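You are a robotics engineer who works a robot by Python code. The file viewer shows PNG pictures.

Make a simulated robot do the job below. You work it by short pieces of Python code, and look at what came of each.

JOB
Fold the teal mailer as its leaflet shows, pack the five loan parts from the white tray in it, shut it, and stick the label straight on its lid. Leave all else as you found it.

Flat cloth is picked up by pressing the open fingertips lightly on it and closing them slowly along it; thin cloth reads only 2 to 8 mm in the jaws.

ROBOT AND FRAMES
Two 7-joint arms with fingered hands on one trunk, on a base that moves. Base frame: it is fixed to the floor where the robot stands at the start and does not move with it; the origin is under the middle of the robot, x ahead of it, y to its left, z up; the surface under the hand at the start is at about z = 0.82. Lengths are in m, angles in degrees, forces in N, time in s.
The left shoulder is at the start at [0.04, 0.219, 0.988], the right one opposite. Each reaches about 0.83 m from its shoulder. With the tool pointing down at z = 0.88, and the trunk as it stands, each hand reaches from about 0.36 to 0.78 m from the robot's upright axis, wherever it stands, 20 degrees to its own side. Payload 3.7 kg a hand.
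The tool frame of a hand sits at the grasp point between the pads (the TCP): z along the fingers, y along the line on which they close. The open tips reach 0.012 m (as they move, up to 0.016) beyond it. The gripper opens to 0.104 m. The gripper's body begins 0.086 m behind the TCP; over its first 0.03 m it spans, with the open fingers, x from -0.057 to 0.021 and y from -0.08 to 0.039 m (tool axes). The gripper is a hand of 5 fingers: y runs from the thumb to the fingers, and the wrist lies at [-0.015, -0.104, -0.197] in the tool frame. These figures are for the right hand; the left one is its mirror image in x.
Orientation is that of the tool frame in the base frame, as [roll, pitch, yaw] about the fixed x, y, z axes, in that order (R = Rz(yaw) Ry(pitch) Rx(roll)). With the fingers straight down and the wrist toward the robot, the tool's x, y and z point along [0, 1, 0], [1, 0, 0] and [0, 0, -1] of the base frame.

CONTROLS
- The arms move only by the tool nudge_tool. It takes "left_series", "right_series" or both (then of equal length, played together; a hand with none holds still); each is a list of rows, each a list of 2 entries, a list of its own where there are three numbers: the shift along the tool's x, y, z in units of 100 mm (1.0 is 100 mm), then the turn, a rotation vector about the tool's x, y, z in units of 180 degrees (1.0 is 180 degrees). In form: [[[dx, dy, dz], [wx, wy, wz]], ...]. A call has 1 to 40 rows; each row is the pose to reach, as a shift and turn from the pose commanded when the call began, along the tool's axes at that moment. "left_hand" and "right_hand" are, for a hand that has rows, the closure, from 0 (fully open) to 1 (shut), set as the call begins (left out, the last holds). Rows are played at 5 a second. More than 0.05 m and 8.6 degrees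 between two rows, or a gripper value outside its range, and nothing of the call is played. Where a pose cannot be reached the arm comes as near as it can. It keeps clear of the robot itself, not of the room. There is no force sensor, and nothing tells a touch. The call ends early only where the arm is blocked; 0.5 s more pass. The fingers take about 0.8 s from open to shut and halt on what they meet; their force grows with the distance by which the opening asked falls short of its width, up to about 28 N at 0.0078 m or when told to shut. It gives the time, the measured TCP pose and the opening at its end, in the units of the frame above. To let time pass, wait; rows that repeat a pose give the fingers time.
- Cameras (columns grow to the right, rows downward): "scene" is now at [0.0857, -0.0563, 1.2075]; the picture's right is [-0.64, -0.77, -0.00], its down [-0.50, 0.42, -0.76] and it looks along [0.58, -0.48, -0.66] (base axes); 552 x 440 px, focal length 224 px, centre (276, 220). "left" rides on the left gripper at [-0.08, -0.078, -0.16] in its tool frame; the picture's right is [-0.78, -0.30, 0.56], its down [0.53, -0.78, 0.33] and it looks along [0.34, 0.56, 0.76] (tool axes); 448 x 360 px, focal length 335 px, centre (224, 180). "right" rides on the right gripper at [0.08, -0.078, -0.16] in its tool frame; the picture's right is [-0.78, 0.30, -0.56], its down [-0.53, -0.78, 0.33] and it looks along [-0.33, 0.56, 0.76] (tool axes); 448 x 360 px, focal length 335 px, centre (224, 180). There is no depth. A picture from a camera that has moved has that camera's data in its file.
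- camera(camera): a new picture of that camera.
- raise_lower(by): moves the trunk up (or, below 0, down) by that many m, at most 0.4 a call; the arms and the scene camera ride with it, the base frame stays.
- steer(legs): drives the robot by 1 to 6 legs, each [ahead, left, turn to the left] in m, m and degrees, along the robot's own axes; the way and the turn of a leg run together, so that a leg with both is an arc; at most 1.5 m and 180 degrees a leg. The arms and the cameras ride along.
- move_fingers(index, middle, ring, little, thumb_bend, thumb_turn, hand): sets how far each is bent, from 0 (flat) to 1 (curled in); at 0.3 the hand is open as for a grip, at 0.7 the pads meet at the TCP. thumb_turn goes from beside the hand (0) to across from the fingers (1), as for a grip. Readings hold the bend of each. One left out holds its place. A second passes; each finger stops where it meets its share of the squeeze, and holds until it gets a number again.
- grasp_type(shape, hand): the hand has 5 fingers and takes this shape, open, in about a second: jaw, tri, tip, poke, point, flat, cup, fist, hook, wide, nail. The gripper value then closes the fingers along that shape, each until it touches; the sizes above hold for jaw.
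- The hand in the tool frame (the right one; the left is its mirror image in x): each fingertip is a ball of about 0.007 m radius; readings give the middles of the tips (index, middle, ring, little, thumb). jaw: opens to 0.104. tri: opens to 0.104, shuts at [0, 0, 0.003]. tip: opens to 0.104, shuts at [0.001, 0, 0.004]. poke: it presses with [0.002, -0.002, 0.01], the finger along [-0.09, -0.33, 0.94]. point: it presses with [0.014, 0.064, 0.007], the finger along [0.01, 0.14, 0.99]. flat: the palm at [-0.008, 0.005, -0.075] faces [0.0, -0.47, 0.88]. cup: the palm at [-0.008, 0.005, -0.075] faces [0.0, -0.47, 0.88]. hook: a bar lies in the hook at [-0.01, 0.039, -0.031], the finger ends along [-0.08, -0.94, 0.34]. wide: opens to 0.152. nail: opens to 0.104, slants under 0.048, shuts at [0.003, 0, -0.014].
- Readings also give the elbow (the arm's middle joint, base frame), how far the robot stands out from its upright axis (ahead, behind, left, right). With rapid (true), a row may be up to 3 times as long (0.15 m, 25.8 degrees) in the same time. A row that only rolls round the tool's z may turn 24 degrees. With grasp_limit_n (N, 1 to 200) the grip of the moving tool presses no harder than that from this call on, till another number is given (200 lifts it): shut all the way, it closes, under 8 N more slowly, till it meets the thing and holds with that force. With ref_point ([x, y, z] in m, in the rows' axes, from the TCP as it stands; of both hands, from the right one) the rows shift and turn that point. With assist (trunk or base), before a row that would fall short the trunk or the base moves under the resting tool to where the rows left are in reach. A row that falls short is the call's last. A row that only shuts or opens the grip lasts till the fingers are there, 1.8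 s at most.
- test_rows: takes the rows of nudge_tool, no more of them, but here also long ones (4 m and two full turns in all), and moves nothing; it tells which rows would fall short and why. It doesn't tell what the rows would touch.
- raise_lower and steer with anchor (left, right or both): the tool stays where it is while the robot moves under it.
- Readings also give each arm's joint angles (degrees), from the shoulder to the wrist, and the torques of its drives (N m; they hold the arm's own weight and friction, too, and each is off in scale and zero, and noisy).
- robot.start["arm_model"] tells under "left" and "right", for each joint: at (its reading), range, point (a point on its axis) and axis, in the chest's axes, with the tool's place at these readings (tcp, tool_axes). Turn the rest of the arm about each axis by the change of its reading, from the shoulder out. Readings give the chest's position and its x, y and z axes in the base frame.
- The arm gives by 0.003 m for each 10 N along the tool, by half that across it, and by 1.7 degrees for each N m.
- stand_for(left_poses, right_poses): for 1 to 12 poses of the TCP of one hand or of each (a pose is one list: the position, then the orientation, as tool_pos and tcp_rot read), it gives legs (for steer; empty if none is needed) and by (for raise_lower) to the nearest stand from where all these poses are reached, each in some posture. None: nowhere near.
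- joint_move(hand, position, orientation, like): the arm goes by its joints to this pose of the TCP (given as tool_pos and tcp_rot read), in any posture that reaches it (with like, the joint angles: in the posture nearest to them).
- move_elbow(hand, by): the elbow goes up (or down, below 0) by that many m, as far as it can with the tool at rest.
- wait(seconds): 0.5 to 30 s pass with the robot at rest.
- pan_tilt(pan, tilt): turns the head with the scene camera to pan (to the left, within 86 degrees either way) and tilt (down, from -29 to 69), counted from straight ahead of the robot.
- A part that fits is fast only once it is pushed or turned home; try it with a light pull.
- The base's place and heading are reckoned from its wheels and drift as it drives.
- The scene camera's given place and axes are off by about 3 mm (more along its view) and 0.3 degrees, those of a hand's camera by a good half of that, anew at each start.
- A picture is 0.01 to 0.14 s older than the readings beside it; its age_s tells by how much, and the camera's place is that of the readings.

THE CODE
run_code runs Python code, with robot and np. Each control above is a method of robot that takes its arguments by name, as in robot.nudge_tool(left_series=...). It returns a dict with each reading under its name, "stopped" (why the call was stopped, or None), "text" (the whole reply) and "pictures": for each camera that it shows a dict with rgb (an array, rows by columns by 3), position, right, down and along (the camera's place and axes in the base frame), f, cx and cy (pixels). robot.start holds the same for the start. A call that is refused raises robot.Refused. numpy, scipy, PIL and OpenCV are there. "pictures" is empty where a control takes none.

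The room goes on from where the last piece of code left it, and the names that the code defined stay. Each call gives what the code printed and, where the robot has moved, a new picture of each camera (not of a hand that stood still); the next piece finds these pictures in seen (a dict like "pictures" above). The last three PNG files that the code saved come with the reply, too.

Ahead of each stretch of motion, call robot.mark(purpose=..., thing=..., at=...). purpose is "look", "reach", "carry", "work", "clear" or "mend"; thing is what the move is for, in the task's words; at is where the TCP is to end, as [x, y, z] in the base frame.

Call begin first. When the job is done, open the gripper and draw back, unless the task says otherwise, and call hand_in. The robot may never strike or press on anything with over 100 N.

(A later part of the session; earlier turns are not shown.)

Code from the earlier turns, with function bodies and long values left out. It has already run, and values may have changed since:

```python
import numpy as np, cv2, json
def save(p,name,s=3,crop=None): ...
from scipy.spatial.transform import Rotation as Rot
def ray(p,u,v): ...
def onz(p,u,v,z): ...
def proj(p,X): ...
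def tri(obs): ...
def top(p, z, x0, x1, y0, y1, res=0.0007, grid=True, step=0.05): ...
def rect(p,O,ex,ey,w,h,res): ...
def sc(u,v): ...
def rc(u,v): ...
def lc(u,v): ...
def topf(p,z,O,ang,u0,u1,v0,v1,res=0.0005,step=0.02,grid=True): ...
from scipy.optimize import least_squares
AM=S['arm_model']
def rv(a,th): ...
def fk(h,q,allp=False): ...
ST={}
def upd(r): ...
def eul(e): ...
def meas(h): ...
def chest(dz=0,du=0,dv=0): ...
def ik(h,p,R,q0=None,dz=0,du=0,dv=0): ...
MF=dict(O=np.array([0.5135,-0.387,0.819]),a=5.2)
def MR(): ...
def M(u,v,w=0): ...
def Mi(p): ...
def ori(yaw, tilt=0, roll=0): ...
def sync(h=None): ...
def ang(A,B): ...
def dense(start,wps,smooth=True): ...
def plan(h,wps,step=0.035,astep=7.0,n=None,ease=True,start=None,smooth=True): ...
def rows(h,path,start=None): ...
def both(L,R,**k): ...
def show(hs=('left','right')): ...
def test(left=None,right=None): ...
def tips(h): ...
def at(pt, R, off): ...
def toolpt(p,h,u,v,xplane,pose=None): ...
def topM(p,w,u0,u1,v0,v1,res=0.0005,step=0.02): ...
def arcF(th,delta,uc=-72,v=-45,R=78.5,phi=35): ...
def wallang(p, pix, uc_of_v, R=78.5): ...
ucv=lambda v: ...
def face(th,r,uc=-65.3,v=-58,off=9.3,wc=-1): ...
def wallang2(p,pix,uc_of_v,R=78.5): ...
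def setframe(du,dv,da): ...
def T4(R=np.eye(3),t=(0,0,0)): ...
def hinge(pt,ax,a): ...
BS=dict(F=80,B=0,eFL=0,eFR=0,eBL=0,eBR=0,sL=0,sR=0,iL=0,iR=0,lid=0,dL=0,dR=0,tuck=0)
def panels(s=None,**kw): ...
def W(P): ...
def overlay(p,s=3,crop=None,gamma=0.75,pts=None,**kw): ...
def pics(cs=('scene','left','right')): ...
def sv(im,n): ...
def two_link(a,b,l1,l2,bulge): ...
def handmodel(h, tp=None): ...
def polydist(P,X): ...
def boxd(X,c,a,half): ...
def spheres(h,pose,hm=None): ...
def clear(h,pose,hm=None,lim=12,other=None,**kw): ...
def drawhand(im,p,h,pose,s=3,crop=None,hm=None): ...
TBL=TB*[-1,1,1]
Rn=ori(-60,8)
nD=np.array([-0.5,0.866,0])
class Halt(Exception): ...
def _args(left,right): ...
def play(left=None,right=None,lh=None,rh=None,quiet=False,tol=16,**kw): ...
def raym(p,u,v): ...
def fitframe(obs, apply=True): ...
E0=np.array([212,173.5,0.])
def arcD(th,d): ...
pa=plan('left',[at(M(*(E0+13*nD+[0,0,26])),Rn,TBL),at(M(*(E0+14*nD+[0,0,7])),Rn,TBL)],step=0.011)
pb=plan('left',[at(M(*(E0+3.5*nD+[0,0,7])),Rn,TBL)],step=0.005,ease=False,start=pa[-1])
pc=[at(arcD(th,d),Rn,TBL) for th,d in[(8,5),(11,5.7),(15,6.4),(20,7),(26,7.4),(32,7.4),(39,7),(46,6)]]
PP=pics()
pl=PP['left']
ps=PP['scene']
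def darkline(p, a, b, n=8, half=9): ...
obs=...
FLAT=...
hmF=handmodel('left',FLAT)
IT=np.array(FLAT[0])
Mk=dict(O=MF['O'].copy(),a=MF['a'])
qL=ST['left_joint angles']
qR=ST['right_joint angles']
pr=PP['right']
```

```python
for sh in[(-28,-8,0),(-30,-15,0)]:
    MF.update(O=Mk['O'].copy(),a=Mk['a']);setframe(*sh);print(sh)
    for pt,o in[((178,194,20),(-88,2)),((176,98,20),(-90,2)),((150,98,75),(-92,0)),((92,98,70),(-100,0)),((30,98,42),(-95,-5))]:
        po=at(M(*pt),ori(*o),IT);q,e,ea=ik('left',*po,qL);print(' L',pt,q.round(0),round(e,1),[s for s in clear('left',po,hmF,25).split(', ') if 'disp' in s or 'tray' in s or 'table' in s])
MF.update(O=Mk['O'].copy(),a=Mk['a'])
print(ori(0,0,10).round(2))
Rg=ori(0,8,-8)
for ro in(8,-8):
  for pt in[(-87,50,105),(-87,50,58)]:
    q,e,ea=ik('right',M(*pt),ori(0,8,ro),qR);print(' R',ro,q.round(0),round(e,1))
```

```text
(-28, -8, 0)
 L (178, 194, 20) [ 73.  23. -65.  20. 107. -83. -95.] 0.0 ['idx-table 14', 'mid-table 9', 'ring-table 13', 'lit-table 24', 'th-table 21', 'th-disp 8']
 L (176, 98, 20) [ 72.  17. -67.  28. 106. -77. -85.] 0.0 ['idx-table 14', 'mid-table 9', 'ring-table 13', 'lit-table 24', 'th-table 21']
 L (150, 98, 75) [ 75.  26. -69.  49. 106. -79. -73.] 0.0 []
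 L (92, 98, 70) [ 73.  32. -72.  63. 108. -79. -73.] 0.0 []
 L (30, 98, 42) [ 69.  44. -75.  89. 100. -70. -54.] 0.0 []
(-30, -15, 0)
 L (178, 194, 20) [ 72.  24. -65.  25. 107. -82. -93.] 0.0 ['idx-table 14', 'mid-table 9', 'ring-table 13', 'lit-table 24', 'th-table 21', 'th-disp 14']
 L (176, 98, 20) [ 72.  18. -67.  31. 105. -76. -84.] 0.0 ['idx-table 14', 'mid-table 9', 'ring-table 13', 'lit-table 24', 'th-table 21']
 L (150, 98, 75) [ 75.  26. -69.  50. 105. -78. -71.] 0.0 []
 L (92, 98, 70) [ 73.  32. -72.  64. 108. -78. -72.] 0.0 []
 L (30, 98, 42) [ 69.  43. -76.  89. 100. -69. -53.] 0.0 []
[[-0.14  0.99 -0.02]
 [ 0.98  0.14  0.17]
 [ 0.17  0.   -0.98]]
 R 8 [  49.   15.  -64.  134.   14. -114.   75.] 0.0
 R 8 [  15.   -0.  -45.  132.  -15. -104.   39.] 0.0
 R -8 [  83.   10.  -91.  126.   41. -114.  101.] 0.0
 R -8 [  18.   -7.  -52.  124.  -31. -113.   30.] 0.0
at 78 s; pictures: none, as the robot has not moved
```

```python
BS['F']=84
Rg=ori(0,8,6);G=(-87,40,60)
robot.mark(purpose="reach",thing="front wall of the teal mailer",at=M(*G).tolist())
hov=at(M(178-30,203-15,75),ori(-88,2),IT)
Rw=[(M(-28,-12,40),ori(80,4)),(M(-50,5,100),ori(50,14,6)),(M(-80,35,100),ori(10,16,6)),(M(-87,40,85),ori(0,12,6)),(M(*G),Rg)]
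L,Rr=both([(M(200,190,50),ori(-68,6)),hov],Rw,step=0.03)
WIDE60=[[0.006,0.037,0.005],[-0.011,0.037,0.005],[-0.028,0.038,0.001],[-0.043,0.038,-0.013],[0,-0.038,0.004]]
hmW=handmodel('right',WIDE60)
for a,b in list(zip(L,Rr))[::2]: print('L',clear('left',a,lim=8),'| R',clear('right',b,hmW,lim=8))
test(L,Rr)
```

```text
L  | R idx-base -6, mid-base -6, ring-base -2, th-base -8, idx-table -3, mid-table -3, ring-table 1, th-table -6
L  | R 
L  | R 
L  | R 
L  | R th-F -0
L  | R th-F 2
L  | R 
L  | R 
L  | R 
every row is in reach
left fingertips at the last pose, as now bent (base frame): [[0.603, -0.135, 0.882], [0.607, -0.102, 0.915], [0.623, -0.096, 0.921], [0.634, -0.093, 0.928], [0.593, -0.081, 0.881]]
right fingertips at the last pose, as now bent (base frame): [[0.474, -0.368, 0.917], [0.477, -0.384, 0.913], [0.479, -0.402, 0.915], [0.474, -0.423, 0.932], [0.311, -0.394, 0.893]]
at 78 s; pictures: scene
```

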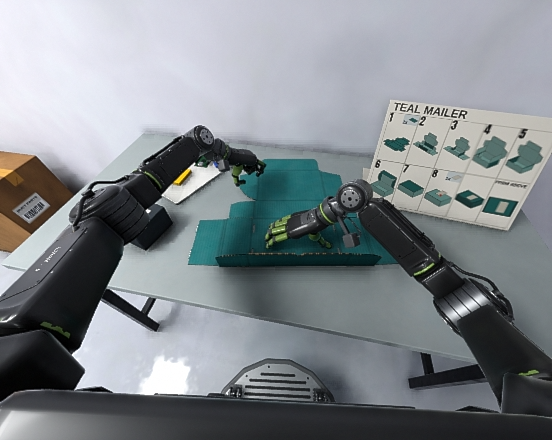

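```python
Rw=[(M(-28,-12,40),ori(80,4)),(M(-45,5,108),ori(52,14,6)),(M(-78,35,112),ori(12,17,6)),(M(-87,40,90),ori(0,13,6)),(M(*G),Rg)]
L,Rr=both([(M(200,190,50),ori(-68,6)),hov],Rw,step=0.03)
for b in Rr[5:12]: print(clear('right',b,hmW,lim=8))
test(L,Rr)
r=play(L[:4],Rr[:4],tol=20)
r=play(L[4:],Rr[4:],rh=0.62)
r=upd(robot.move_fingers(hand='left',index=0,middle=0,ring=0,little=0,thumb_bend=0.2,thumb_turn=0.4));print(ST['left_fingertips'],ST['right_fingertips']);print(tips('left').round(0),tips('right').round(0))
PP=pics()
sv(overlay(PP['right'],3),'a.png');sv(overlay(PP['scene'],6,(120,110,420,320)),'b.png')
```

```text
every row is in reach
left fingertips at the last pose, as now bent (base frame): [[0.603, -0.135, 0.882], [0.607, -0.102, 0.915], [0.623, -0.096, 0.921], [0.634, -0.093, 0.928], [0.593, -0.081, 0.881]]
right fingertips at the last pose, as now bent (base frame): [[0.474, -0.368, 0.917], [0.477, -0.384, 0.913], [0.479, -0.402, 0.915], [0.474, -0.423, 0.932], [0.311, -0.394, 0.893]]
left M [210.8 167.5  44.9] err [-0.1  0.8 -0.4] aerr 0.2 gap 0.0406 q [73.5, 22.3, -66.5, 41.3, 101.8, -60.0, -55.1] tq [15.69, 1.89, 5.54, 3.94, 0.5, 0.59, -0.11]
right M [-27.1  -7.4  76.5] err [3.2 2.1 9.2] aerr 1.6 gap 0.1522 q [41.8, 29.5, -37.5, 109.4, 72.0, -78.0, -20.4] tq [13.21, 0.5, 5.41, 2.67, 0.38, 0.87, -0.02]
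STOPPED stopped in row 13 (right hand): the arm was blocked; the commanded pose is now the measured one
OFF right
left M [161.  278.3  48. ] err [ 4.6 -6.5  1.1] aerr 1.8 gap 0.0406 q [74.8, 28.6, -62.5, 33.8, 105.4, -84.2, -84.0] tq [15.14, 2.5, 5.17, 4.04, 0.81, 0.14, -0.14]
right M [-80.1  40.3  99.3] err [ 6.9  0.3 39.3] aerr 5.1 gap 0.0574 q [36.6, 11.1, -57.8, 135.1, -2.2, -112.6, 59.8] tq [9.33, -2.65, 3.52, 2.9, -0.72, 0.63, -0.02]
clock: 82.7
left_tool_pos: [0.6056, -0.1148, 0.868]
left_tcp_rot: [177.2, -0.3, 11.5]
left_finger_gap: 0.0406
left_shape: nail
left_bend: [0.65, 0.93, 0.95, 0.96, 0.44, 1.0]
left_fingertips: [[-0.0027, 0.0269, -0.0145], [0.0079, -0.0043, -0.0475], [0.0248, -0.006, -0.0558], [0.0358, -0.0082, -0.0628
Traceback (most recent call last):
  File "code51", line 7, in <module>
    r=play(L[4:],Rr[4:],rh=0.62)
  File "code42", line 22, in play
    show();print(r['text'][:300]);raise Halt('off course; CMD needs sync')
                                  ^^^^^^^^^^^^^^^^^^^^^^^^^^^^^^^^^^^^^^^^
Halt: off course; CMD needs sync
at 83 s; pictures: scene, right, left
```

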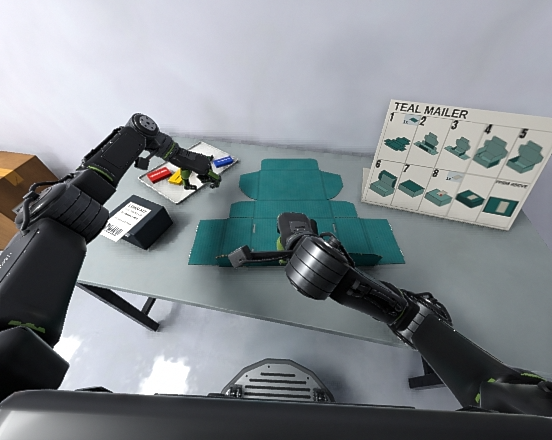

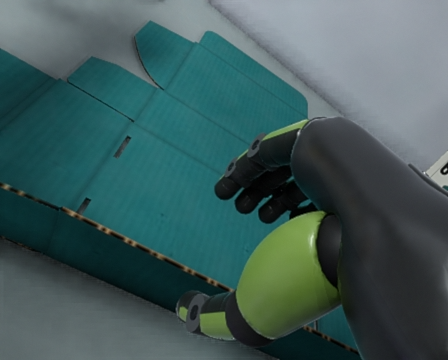

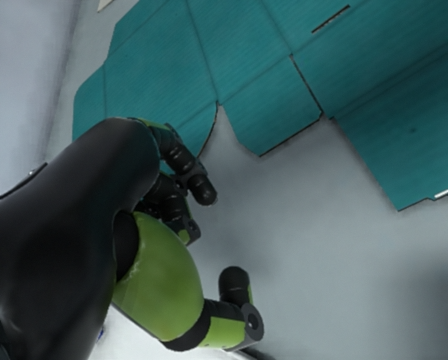

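```python
print(ST['right_elbow'],ST['chest position'],ST['right_fingertips'],tips('right').round(0))
a,B,pts,_=fk('right',ST['right_joint angles'],True);print(pts.round(3))
sync()
PP=pics()
save(PP['scene'],'a.png',3);sv(overlay(PP['right'],3),'b.png')
Rr=plan('right',[(M(-87,40,80),ori(0,12,6)),(M(*G),Rg)],step=0.015)
test(right=Rr)
```

```text
[0.276, -0.6595, 0.8921] [0.0199, -0.4185, 1.1378] [[0.0066, 0.0362, 0.004], [-0.0112, 0.0359, 0.0038], [-0.0264, 0.0364, 0.0001], [-0.0424, 0.0385, -0.0129], [-0.0001, -0.0376, 0.0033]] [[ -44.   47.  104.]
 [ -44.   29.  102.]
 [ -44.   14.  104.]
 [ -45.   -4.  116.]
 [-116.   41.   88.]]
[[ 0.039 -0.149  0.001]
 [ 0.039 -0.217  0.001]
 [ 0.095 -0.236 -0.074]
 [ 0.236 -0.262 -0.245]
 [ 0.247 -0.185 -0.189]
 [ 0.238 -0.041 -0.052]
 [ 0.28  -0.035 -0.087]]
every row is in reach
right fingertips at the last pose, as now bent (base frame): [[0.428, -0.375, 0.881], [0.431, -0.391, 0.879], [0.433, -0.408, 0.881], [0.436, -0.424, 0.893], [0.357, -0.39, 0.871]]
at 83 s; pictures: scene, a.png, b.png
```

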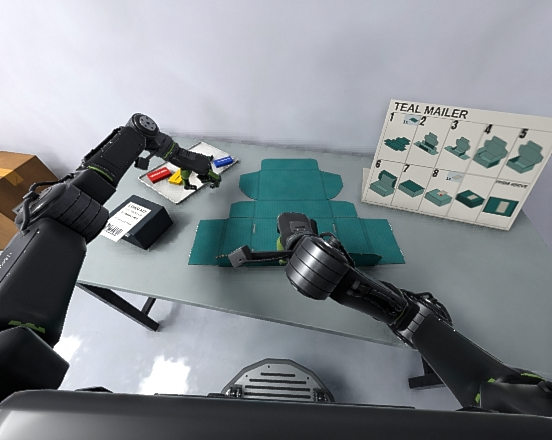

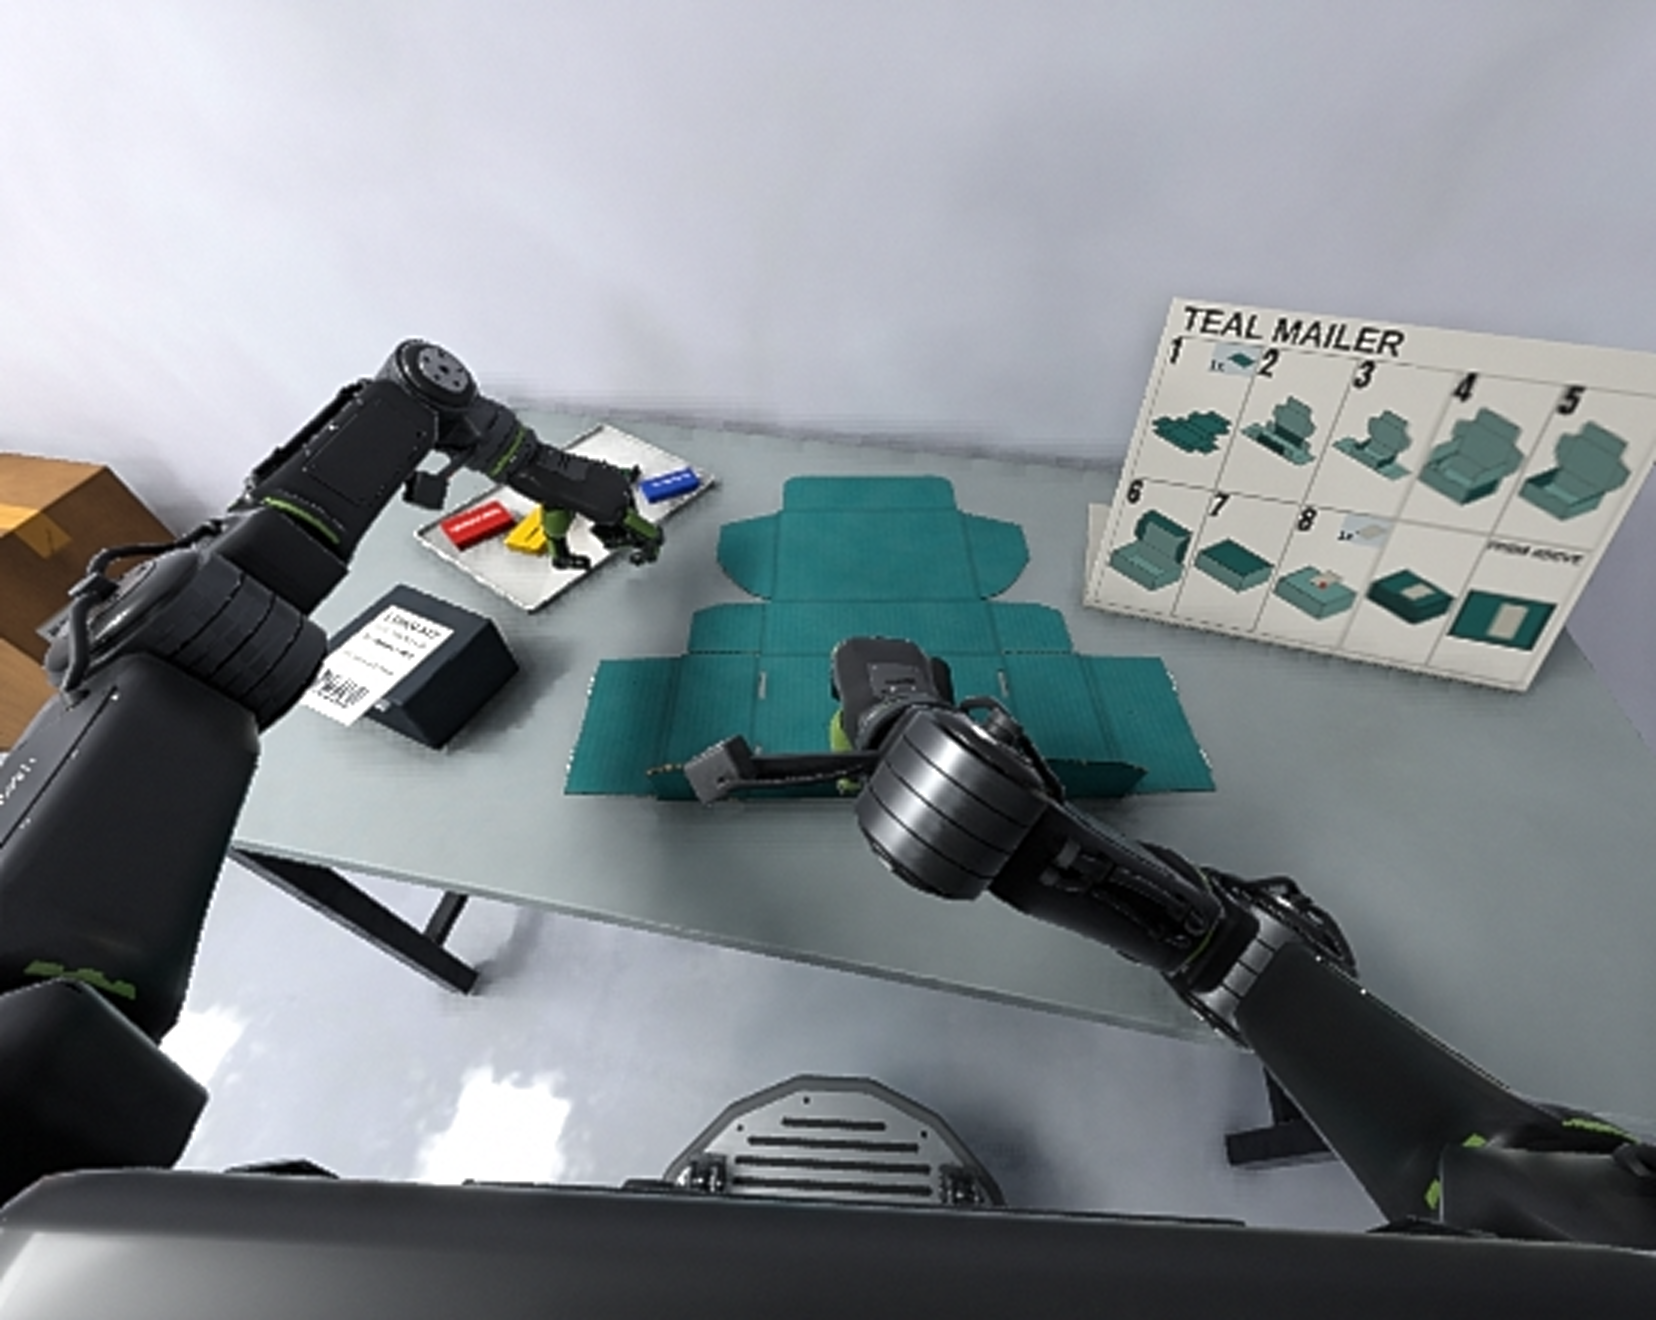

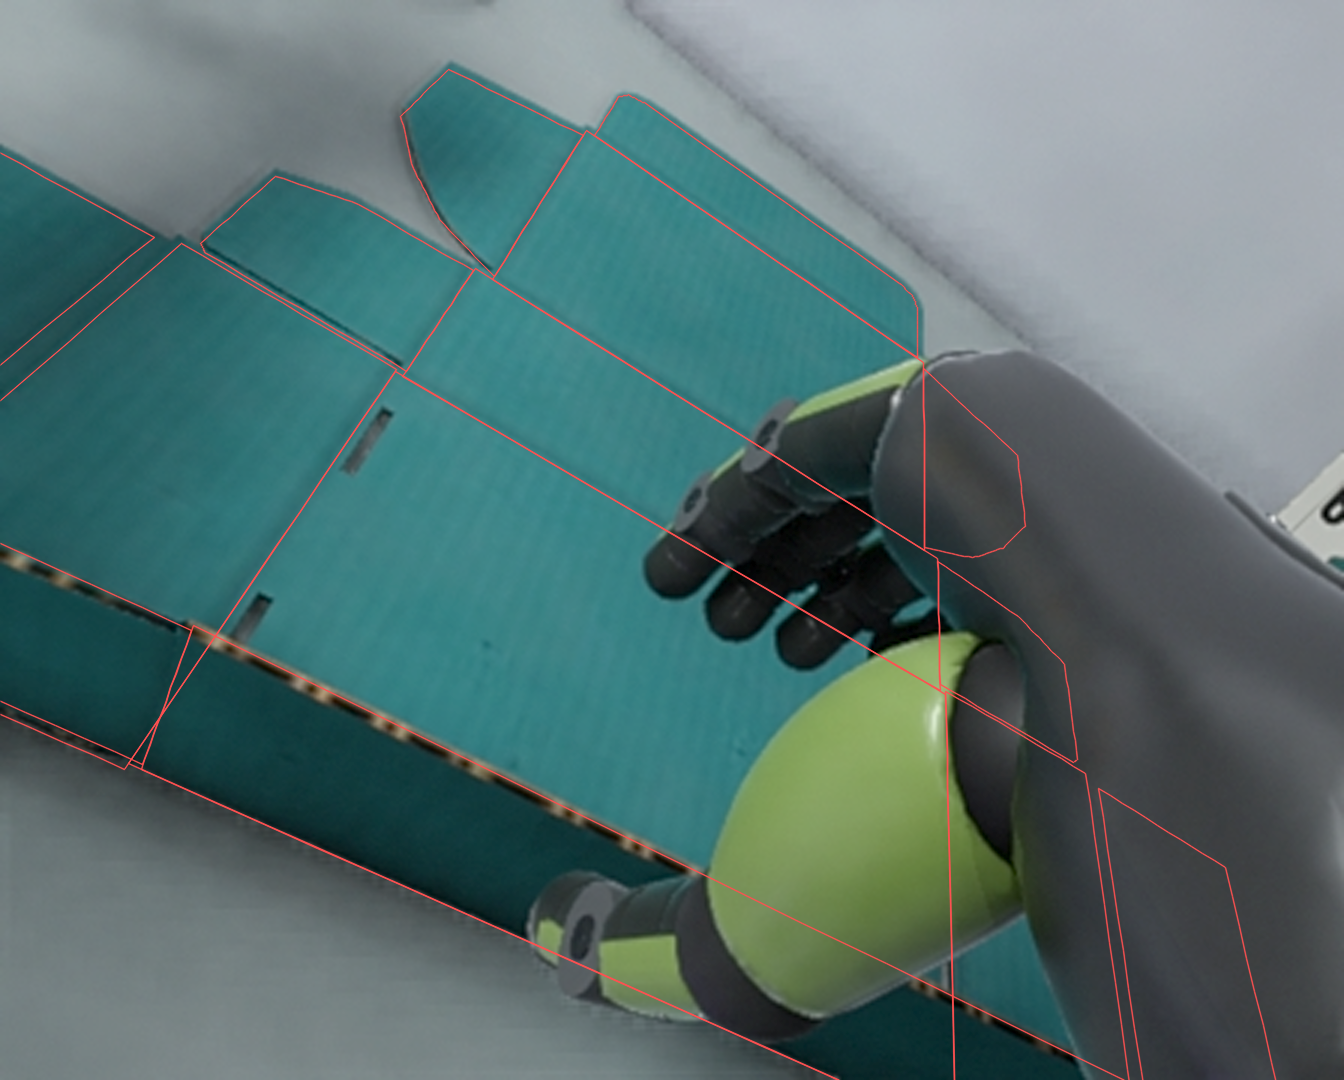

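```python
def elbow(h,q,dz=0,du=0,dv=0):
    c,A=chest(dz,du,dv);return c+A@fk(h,q,True)[2][3]
def ike(h,p,R,ez,q0=None,dz=0,du=0,dv=0):
    c,A=chest(dz,du,dv);pl=A.T@(p-c);Rl=A.T@R
    rg=np.array(AM[h]['range']);q0=np.clip(np.array(ST[h+'_joint angles'] if q0 is None else q0,float),rg[:,0]+1.1,rg[:,1]-1.1)
    def f(q):
        a,B,pts,_=fk(h,q,True);return np.r_[(a-pl)*1000,Rot.from_matrix(B@Rl.T).as_rotvec()*200,((c+A@pts[3])[2]-ez)*50]
    s=least_squares(f,q0,bounds=(rg[:,0]+1,rg[:,1]-1),max_nfev=80);e=f(s.x)
    return s.x,np.linalg.norm(e[:6]),elbow(h,s.x,dz,du,dv)
for nm,po in[('now',meas('right')),('g8',(M(-87,40,60),ori(0,8,6))),('g20',(M(-87,40,60),ori(0,20,10))),('g20 shifted',(M(-117,25,60),ori(0,20,10))),('rolled',(M(-117,9,93),ori(0,20,22)))]:
  for dz in(0,0.08):
    o=[]
    for ez in(0.93,0.98,1.05,1.12):
        q,e,el=ike('right',*po,ez,dz=dz);o.append('z%.3f x%.2f q4 %.0f q6 %.0f e%.1f'%(el[2],el[0],q[3],q[5],e))
    print(nm,dz,' | '.join(o))
```

```text
now 0 z0.930 x0.31 q4 136 q6 -112 e0.0 | z0.980 x0.35 q4 136 q6 -110 e0.0 | z1.050 x0.37 q4 136 q6 -105 e0.0 | z1.120 x0.39 q4 136 q6 -98 e0.0
now 0.08 z0.930 x0.20 q4 130 q6 -95 e0.0 | z0.980 x0.27 q4 130 q6 -98 e0.0 | z1.050 x0.33 q4 130 q6 -98 e0.0 | z1.120 x0.37 q4 130 q6 -95 e0.0
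g8 0 z0.930 x0.31 q4 133 q6 -108 e0.0 | z0.980 x0.34 q4 133 q6 -105 e0.0 | z1.050 x0.37 q4 133 q6 -99 e0.0 | z1.120 x0.39 q4 133 q6 -92 e0.0
g8 0.08 z0.930 x0.20 q4 126 q6 -93 e0.0 | z0.980 x0.27 q4 126 q6 -95 e0.0 | z1.050 x0.33 q4 126 q6 -93 e0.0 | z1.120 x0.37 q4 126 q6 -90 e0.0
g20 0 z0.930 x0.30 q4 137 q6 -100 e0.0 | z0.980 x0.34 q4 137 q6 -101 e0.0 | z1.050 x0.37 q4 137 q6 -100 e0.0 | z1.120 x0.39 q4 137 q6 -97 e0.0
g20 0.08 z0.930 x0.17 q4 128 q6 -80 e0.0 | z0.980 x0.25 q4 128 q6 -87 e0.0 | z1.050 x0.33 q4 128 q6 -92 e0.0 | z1.120 x0.37 q4 128 q6 -94 e0.0
g20 shifted 0 z0.930 x0.29 q4 143 q6 -104 e0.0 | z0.980 x0.33 q4 143 q6 -105 e0.0 | z1.050 x0.37 q4 143 q6 -105 e0.0 | z1.120 x0.39 q4 143 q6 -102 e0.0
g20 shifted 0.08 z0.930 x0.15 q4 133 q6 -80 e0.0 | z0.980 x0.24 q4 133 q6 -89 e0.0 | z1.050 x0.32 q4 133 q6 -96 e0.0 | z1.120 x0.37 q4 133 q6 -99 e0.0
rolled 0 z0.931 x0.26 q4 143 q6 -85 e32.0 | z0.982 x0.30 q4 143 q6 -85 e32.0 | z1.052 x0.34 q4 143 q6 -84 e31.9 | z1.122 x0.37 q4 143 q6 -82 e31.9
rolled 0.08 z0.930 x0.09 q4 140 q6 -64 e0.0 | z0.980 x0.18 q4 140 q6 -71 e0.0 | z1.050 x0.27 q4 140 q6 -78 e0.0 | z1.120 x0.34 q4 140 q6 -83 e0.0
at 83 s; pictures: none, as the robot has not moved
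```

```python
robot.mark(purpose="mend",thing="front wall of the teal mailer",at=meas('right')[0].tolist())
r=upd(robot.move_elbow(hand='right',by=0.17));print(ST['right_elbow'],ST['right_joint angles'])
robot.mark(purpose="reach",thing="back wall of the teal mailer",at=meas('left')[0].tolist())
r=upd(robot.move_fingers(hand='left',index=0,middle=0,ring=0,little=0,thumb_bend=0.15,thumb_turn=0.6));print(ST['left_fingertips'],tips('left').round(0))
sync()
hmF=handmodel('left');IT=np.array(ST['left_fingertips'][0])
for pt,o in[((184,205,75),(-80,0)),((184,198,22),(-78,-1)),((184,98,22),(-78,-1)),((155,98,75),(-85,0))]:
    po=at(M(*pt),ori(*o),IT);q,e,ea=ik('left',*po);print(' L',pt,q.round(0),round(e,1),[s for s in clear('left',po,hmF,25).split(', ') if 'disp' in s or 'tray' in s or 'table' in s])
def rolled(po,a,vc=-124):
    Rr_=rv(MR()[:,0],a);c=M(0,vc,0);return (c+Rr_@(po[0]-c),Rr_@po[1])
Gp=(M(-87,50,60),ori(0,7,0))
for a in(0,12):
    q,e,el=ike('right',*rolled(Gp,a),1.05);print(q.round(0),round(e,1),el.round(3))
```

```text
[0.3764, -0.71, 1.0547] [74.2, 22.1, -89.4, 135.2, 24.9, -104.3, 101.8]
[[-0.0095, 0.0789, -0.0146], [0.0115, 0.042, -0.0068], [0.0284, 0.0318, -0.0122], [0.0413, 0.0239, -0.0256], [-0.0438, -0.0719, -0.0102]] [[156. 197.  66.]
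 [174. 235.  57.]
 [190. 246.  62.]
 [203. 255.  75.]
 [112. 345.  54.]]
 L (184, 205, 75) [ 78.  26. -64.  29. 103. -82. -80.] 0.0 []
 L (184, 198, 22) [ 73.  25. -65.  29. 102. -77. -80.] 0.0 ['idx-table 16', 'mid-table 8', 'ring-table 14', 'th-table 12', 'th-tray 17']
 L (184, 98, 22) [ 73.  19. -67.  37.  99. -70. -67.] 0.0 ['idx-table 16', 'mid-table 8', 'ring-table 14', 'th-table 12']
 L (155, 98, 75) [ 75.  24. -66.  46. 101. -77. -66.] 0.0 []
[  74.   17.  -93.  128.   30. -106.  101.] 0.0 [ 0.381 -0.677  1.05 ]
[ 72.  28. -85. 137.  30. -98. 102.] 0.0 [ 0.366 -0.737  1.05 ]
at 86 s; pictures: scene, left
```

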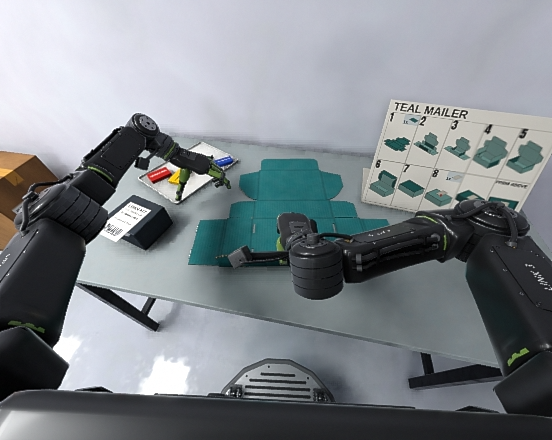

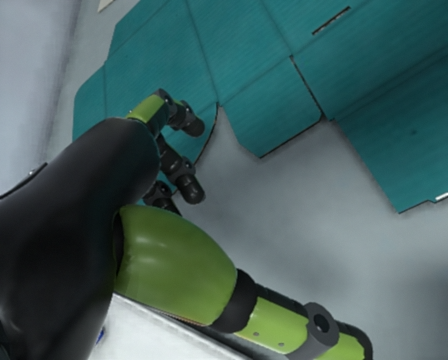

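```python
r=upd(robot.camera(camera='left'));print(r.keys());print(ST['left_fingertips'],ST['left_bend'])
sv(overlay(r['pictures']['left']),'a.png')
```

```text
dict_keys(['stopped', 'text', 'taken', 'pictures'])
[[-0.0095, 0.0789, -0.0146], [0.0115, 0.042, -0.0068], [0.0284, 0.0318, -0.0122], [0.0413, 0.0239, -0.0256], [-0.0438, -0.0719, -0.0102]] [0.17, 0.47, 0.56, 0.64, 0.15, 0.72]
at 86 s; pictures: a.png
```

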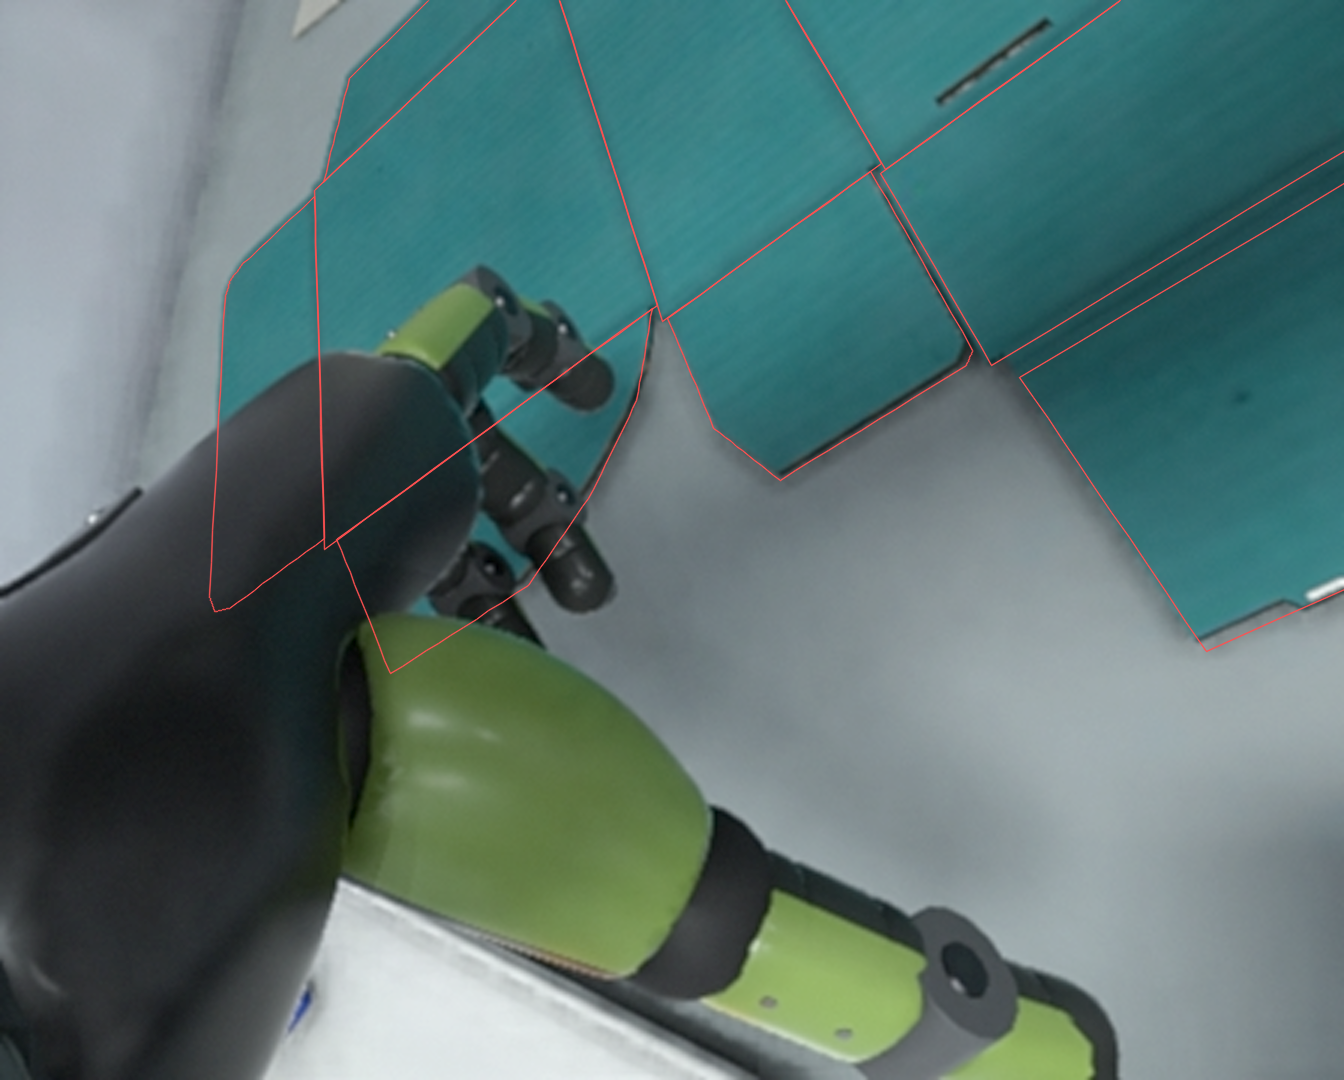

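```python
r=upd(robot.grasp_type(shape='flat',hand='left'))
r=upd(robot.move_fingers(hand='left',thumb_bend=0.15,thumb_turn=0.55));print(ST['left_fingertips'],tips('left').round(0))
hmF=handmodel('left');IT=np.array(ST['left_fingertips'][0])
robot.mark(purpose="reach",thing="front wall of the teal mailer",at=Gp[0].tolist())
L,Rr=both([at(M(184,206,76),ori(-79,0),IT)],[(M(-86,47,80),ori(0,10,2)),Gp],step=0.012)
print(clear('left',L[-1],hmF,25))
r=play(L,Rr);print(ST['right_elbow'])
r=play(right=[Gp]*3,rh=1.0);print(tips('right').round(0))
PP=pics()
sv(overlay(PP['right'],3),'a.png');sv(overlay(PP['scene'],6,(120,110,420,320)),'b.png')
```

```text
[[-0.0121, 0.0959, -0.0251], [0.0111, 0.1065, -0.0189], [0.0326, 0.0981, -0.0251], [0.0544, 0.0735, -0.0346], [-0.0808, -0.0394, -0.0255]] [[154. 180.  78.]
 [178. 171.  72.]
 [199. 181.  78.]
 [219. 207.  86.]
 [ 77. 311.  71.]]

left M [176.9 305.1  50.5] err [-0.7  2.6 -0.4] aerr 0.2 gap 0.1584 q [77.0, 27.9, -63.0, 28.5, 102.8, -82.4, -81.2] tq [15.71, 2.07, 4.73, 3.78, 0.81, 0.13, -0.14]
right M [-86.5  48.6  58.2] err [ 0.5 -1.4 -1.8] aerr 0.2 gap 0.0574 q [72.5, 16.5, -92.0, 128.3, 28.9, -106.5, 100.1] tq [12.22, -0.9, 5.94, 1.47, -0.85, -0.16, 0.04]
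[0.377, -0.6776, 1.0435]
right M [-86.3  48.5  58.3] err [ 0.7 -1.5 -1.7] aerr 0.3 gap 0.0 q [72.6, 16.6, -92.0, 128.3, 28.9, -106.4, 100.0] tq [12.6, -0.45, 6.2, 1.44, -0.89, -0.14, 0.11]
[[-82.  55.  55.]
 [-83.  39.  55.]
 [-84.  21.  59.]
 [-87.   6.  72.]
 [-94.  49.  56.]]
at 93 s; pictures: scene, right, left, a.png, b.png
```

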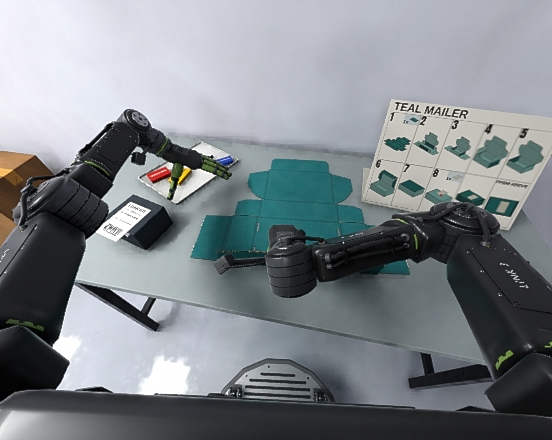

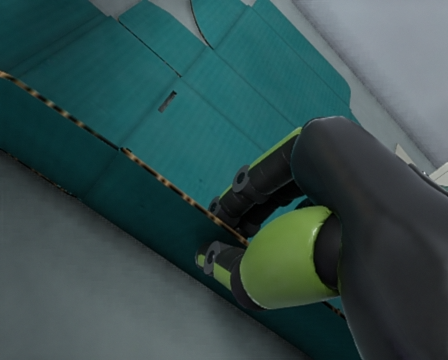

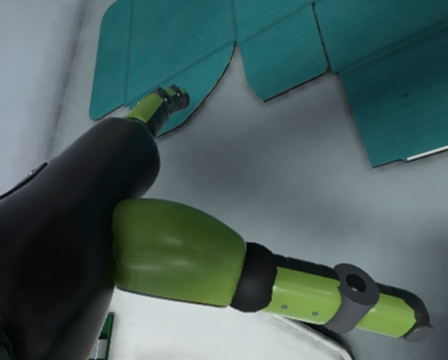

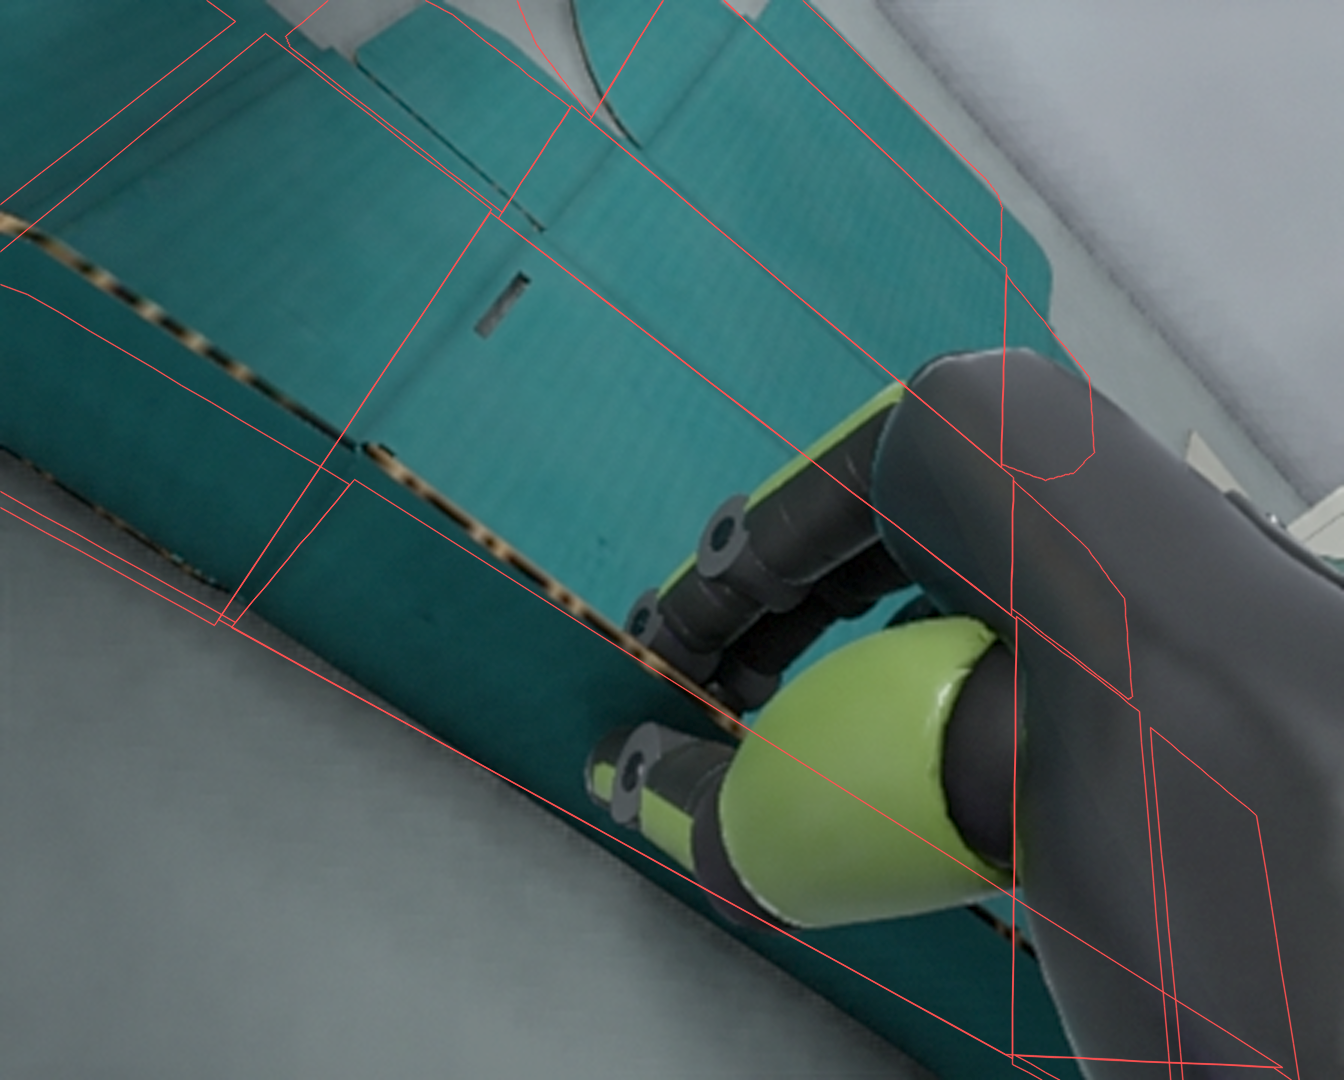

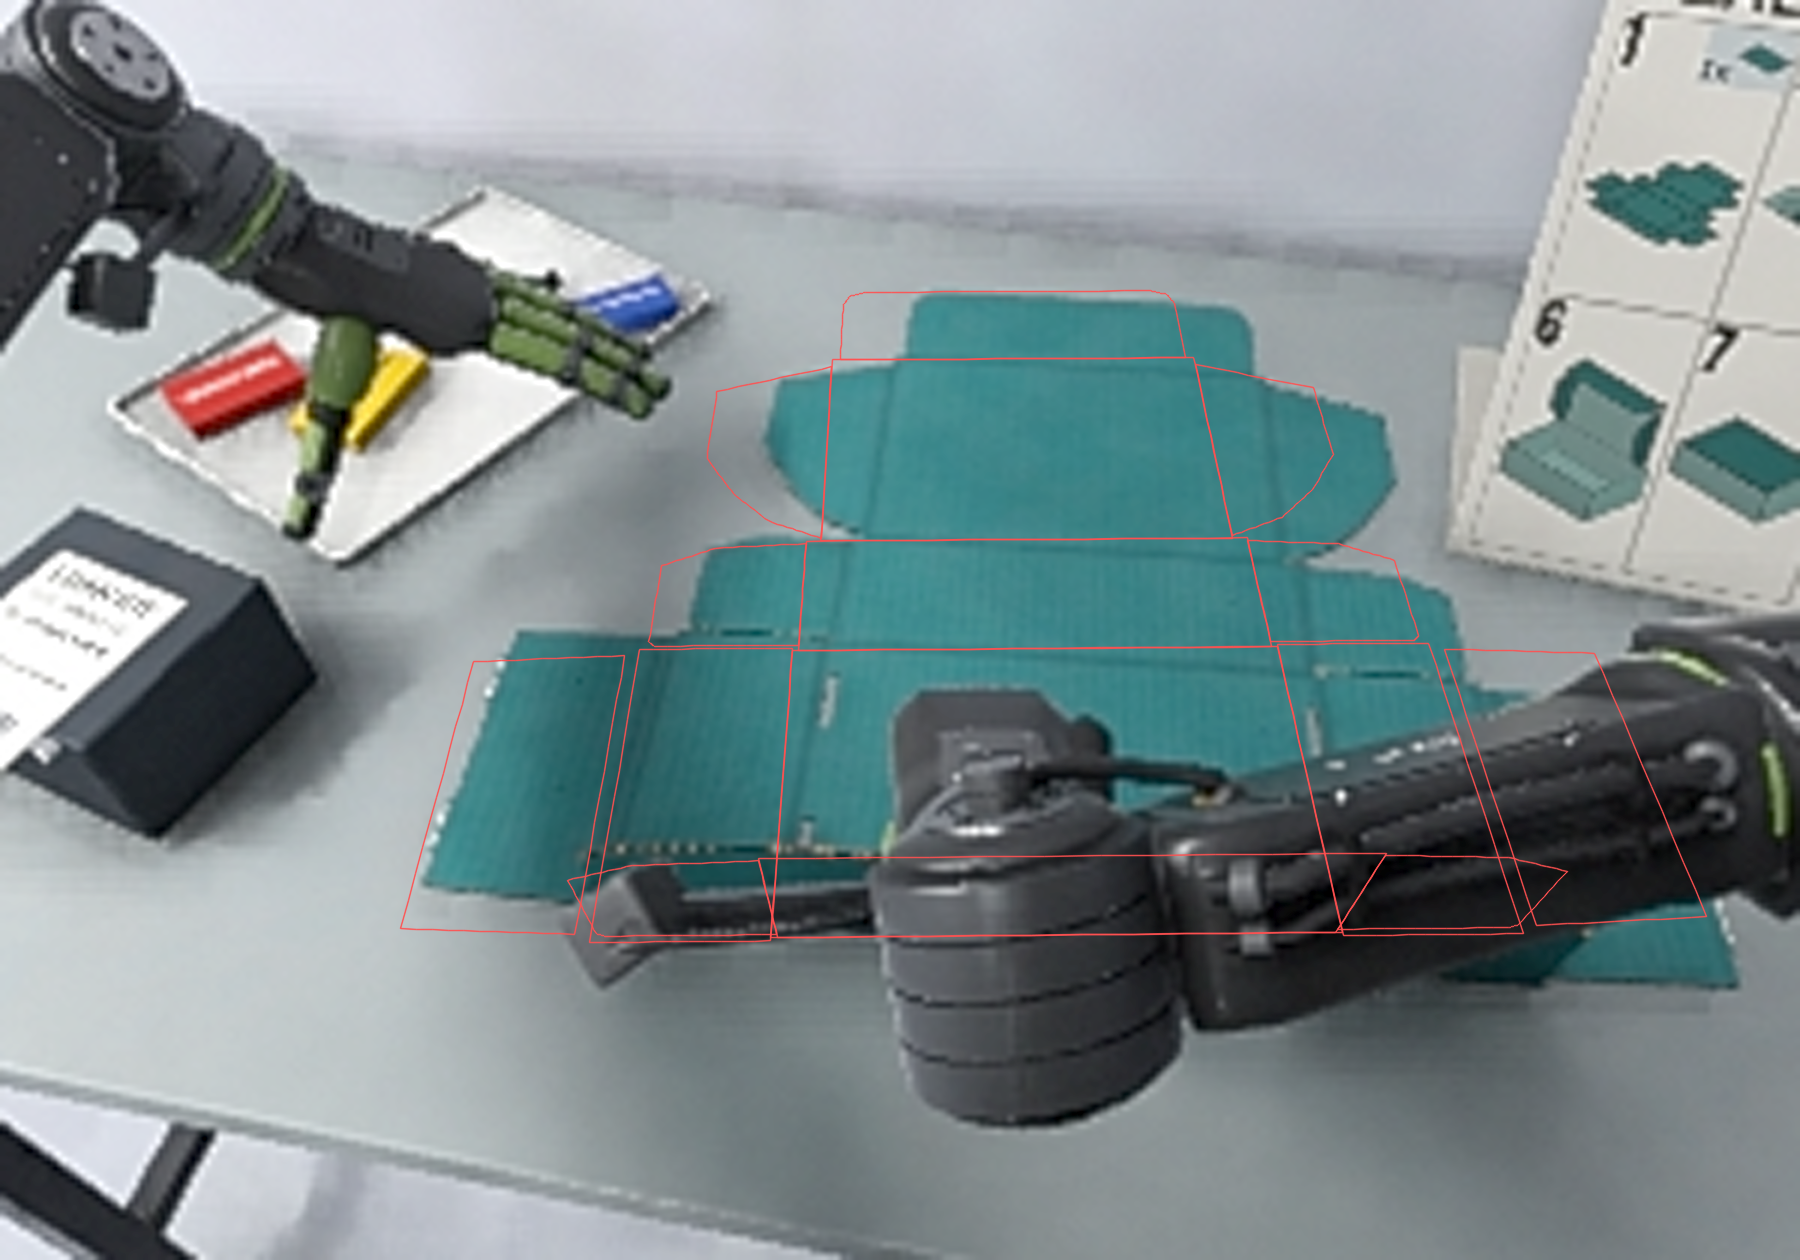

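```python
ps=PP['scene'];Mk=dict(O=MF['O'].copy(),a=MF['a'])
def spx(u,v,x0=120,y0=110,s=6): return (ps,x0+u/s,y0+v/s)
fitframe([(*spx(421,884),'p',(-75.5,285,2.7)),(*spx(517,631),'p',(75.5,285,2.7)),(*spx(1737,987),'p',(-75.5,-285,2.7)),(*spx(1384,417),'p',(289,-182,2.7)),(*spx(781,380),'p',(289,182,2.7))])
da=Mk['a']-MF['a'];print(da)
MF.update(O=Mk['O'].copy(),a=Mk['a'])
G2=(Gp[0],rv([0,0,1],da)@Gp[1])
Rr=plan('right',[(G2[0]+[0,0,0.001],G2[1])],astep=1.6)
Rr+=[rolled((G2[0]+[0,0,0.001],G2[1]),a) for a in(1.5,3.5,6,8.5,11,12.5,13)]
robot.mark(purpose="work",thing="teal mailer",at=Rr[-1][0].tolist())
r=play(right=Rr);print(ST['right_elbow'])
PP=pics()
_W=W
def rolledW(a):
    Rr_=rv(MR()[:,0],a);c=M(0,-124,0);return lambda P:c+(_W(P)-c)@Rr_.T
W=rolledW(13)
sv(overlay(PP['left'],3,sR=13),'a.png');sv(overlay(PP['scene'],6,(120,110,420,320),sR=13),'b.png');sv(overlay(PP['right'],3,sR=13),'c.png')
W=_W
```

```text
fit [-8.29 -9.34 -5.69] res [ 0.5 -0.5 -0.2 -0.3  0.9  0.7 -1.1  0.2 -0.  -0. ]
5.690433304015216
right M [-86.3  30.3  98.2] err [ 0.7 -1.5 -0.4] aerr 0.4 gap 0.0 q [72.6, 31.7, -85.4, 138.1, 29.9, -91.0, 98.2] tq [11.82, -0.02, 5.88, 0.94, -0.92, 0.34, 0.18]
[0.3593, -0.7612, 1.0558]
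at 96 s; pictures: scene, right, a.png, b.png, c.png
```

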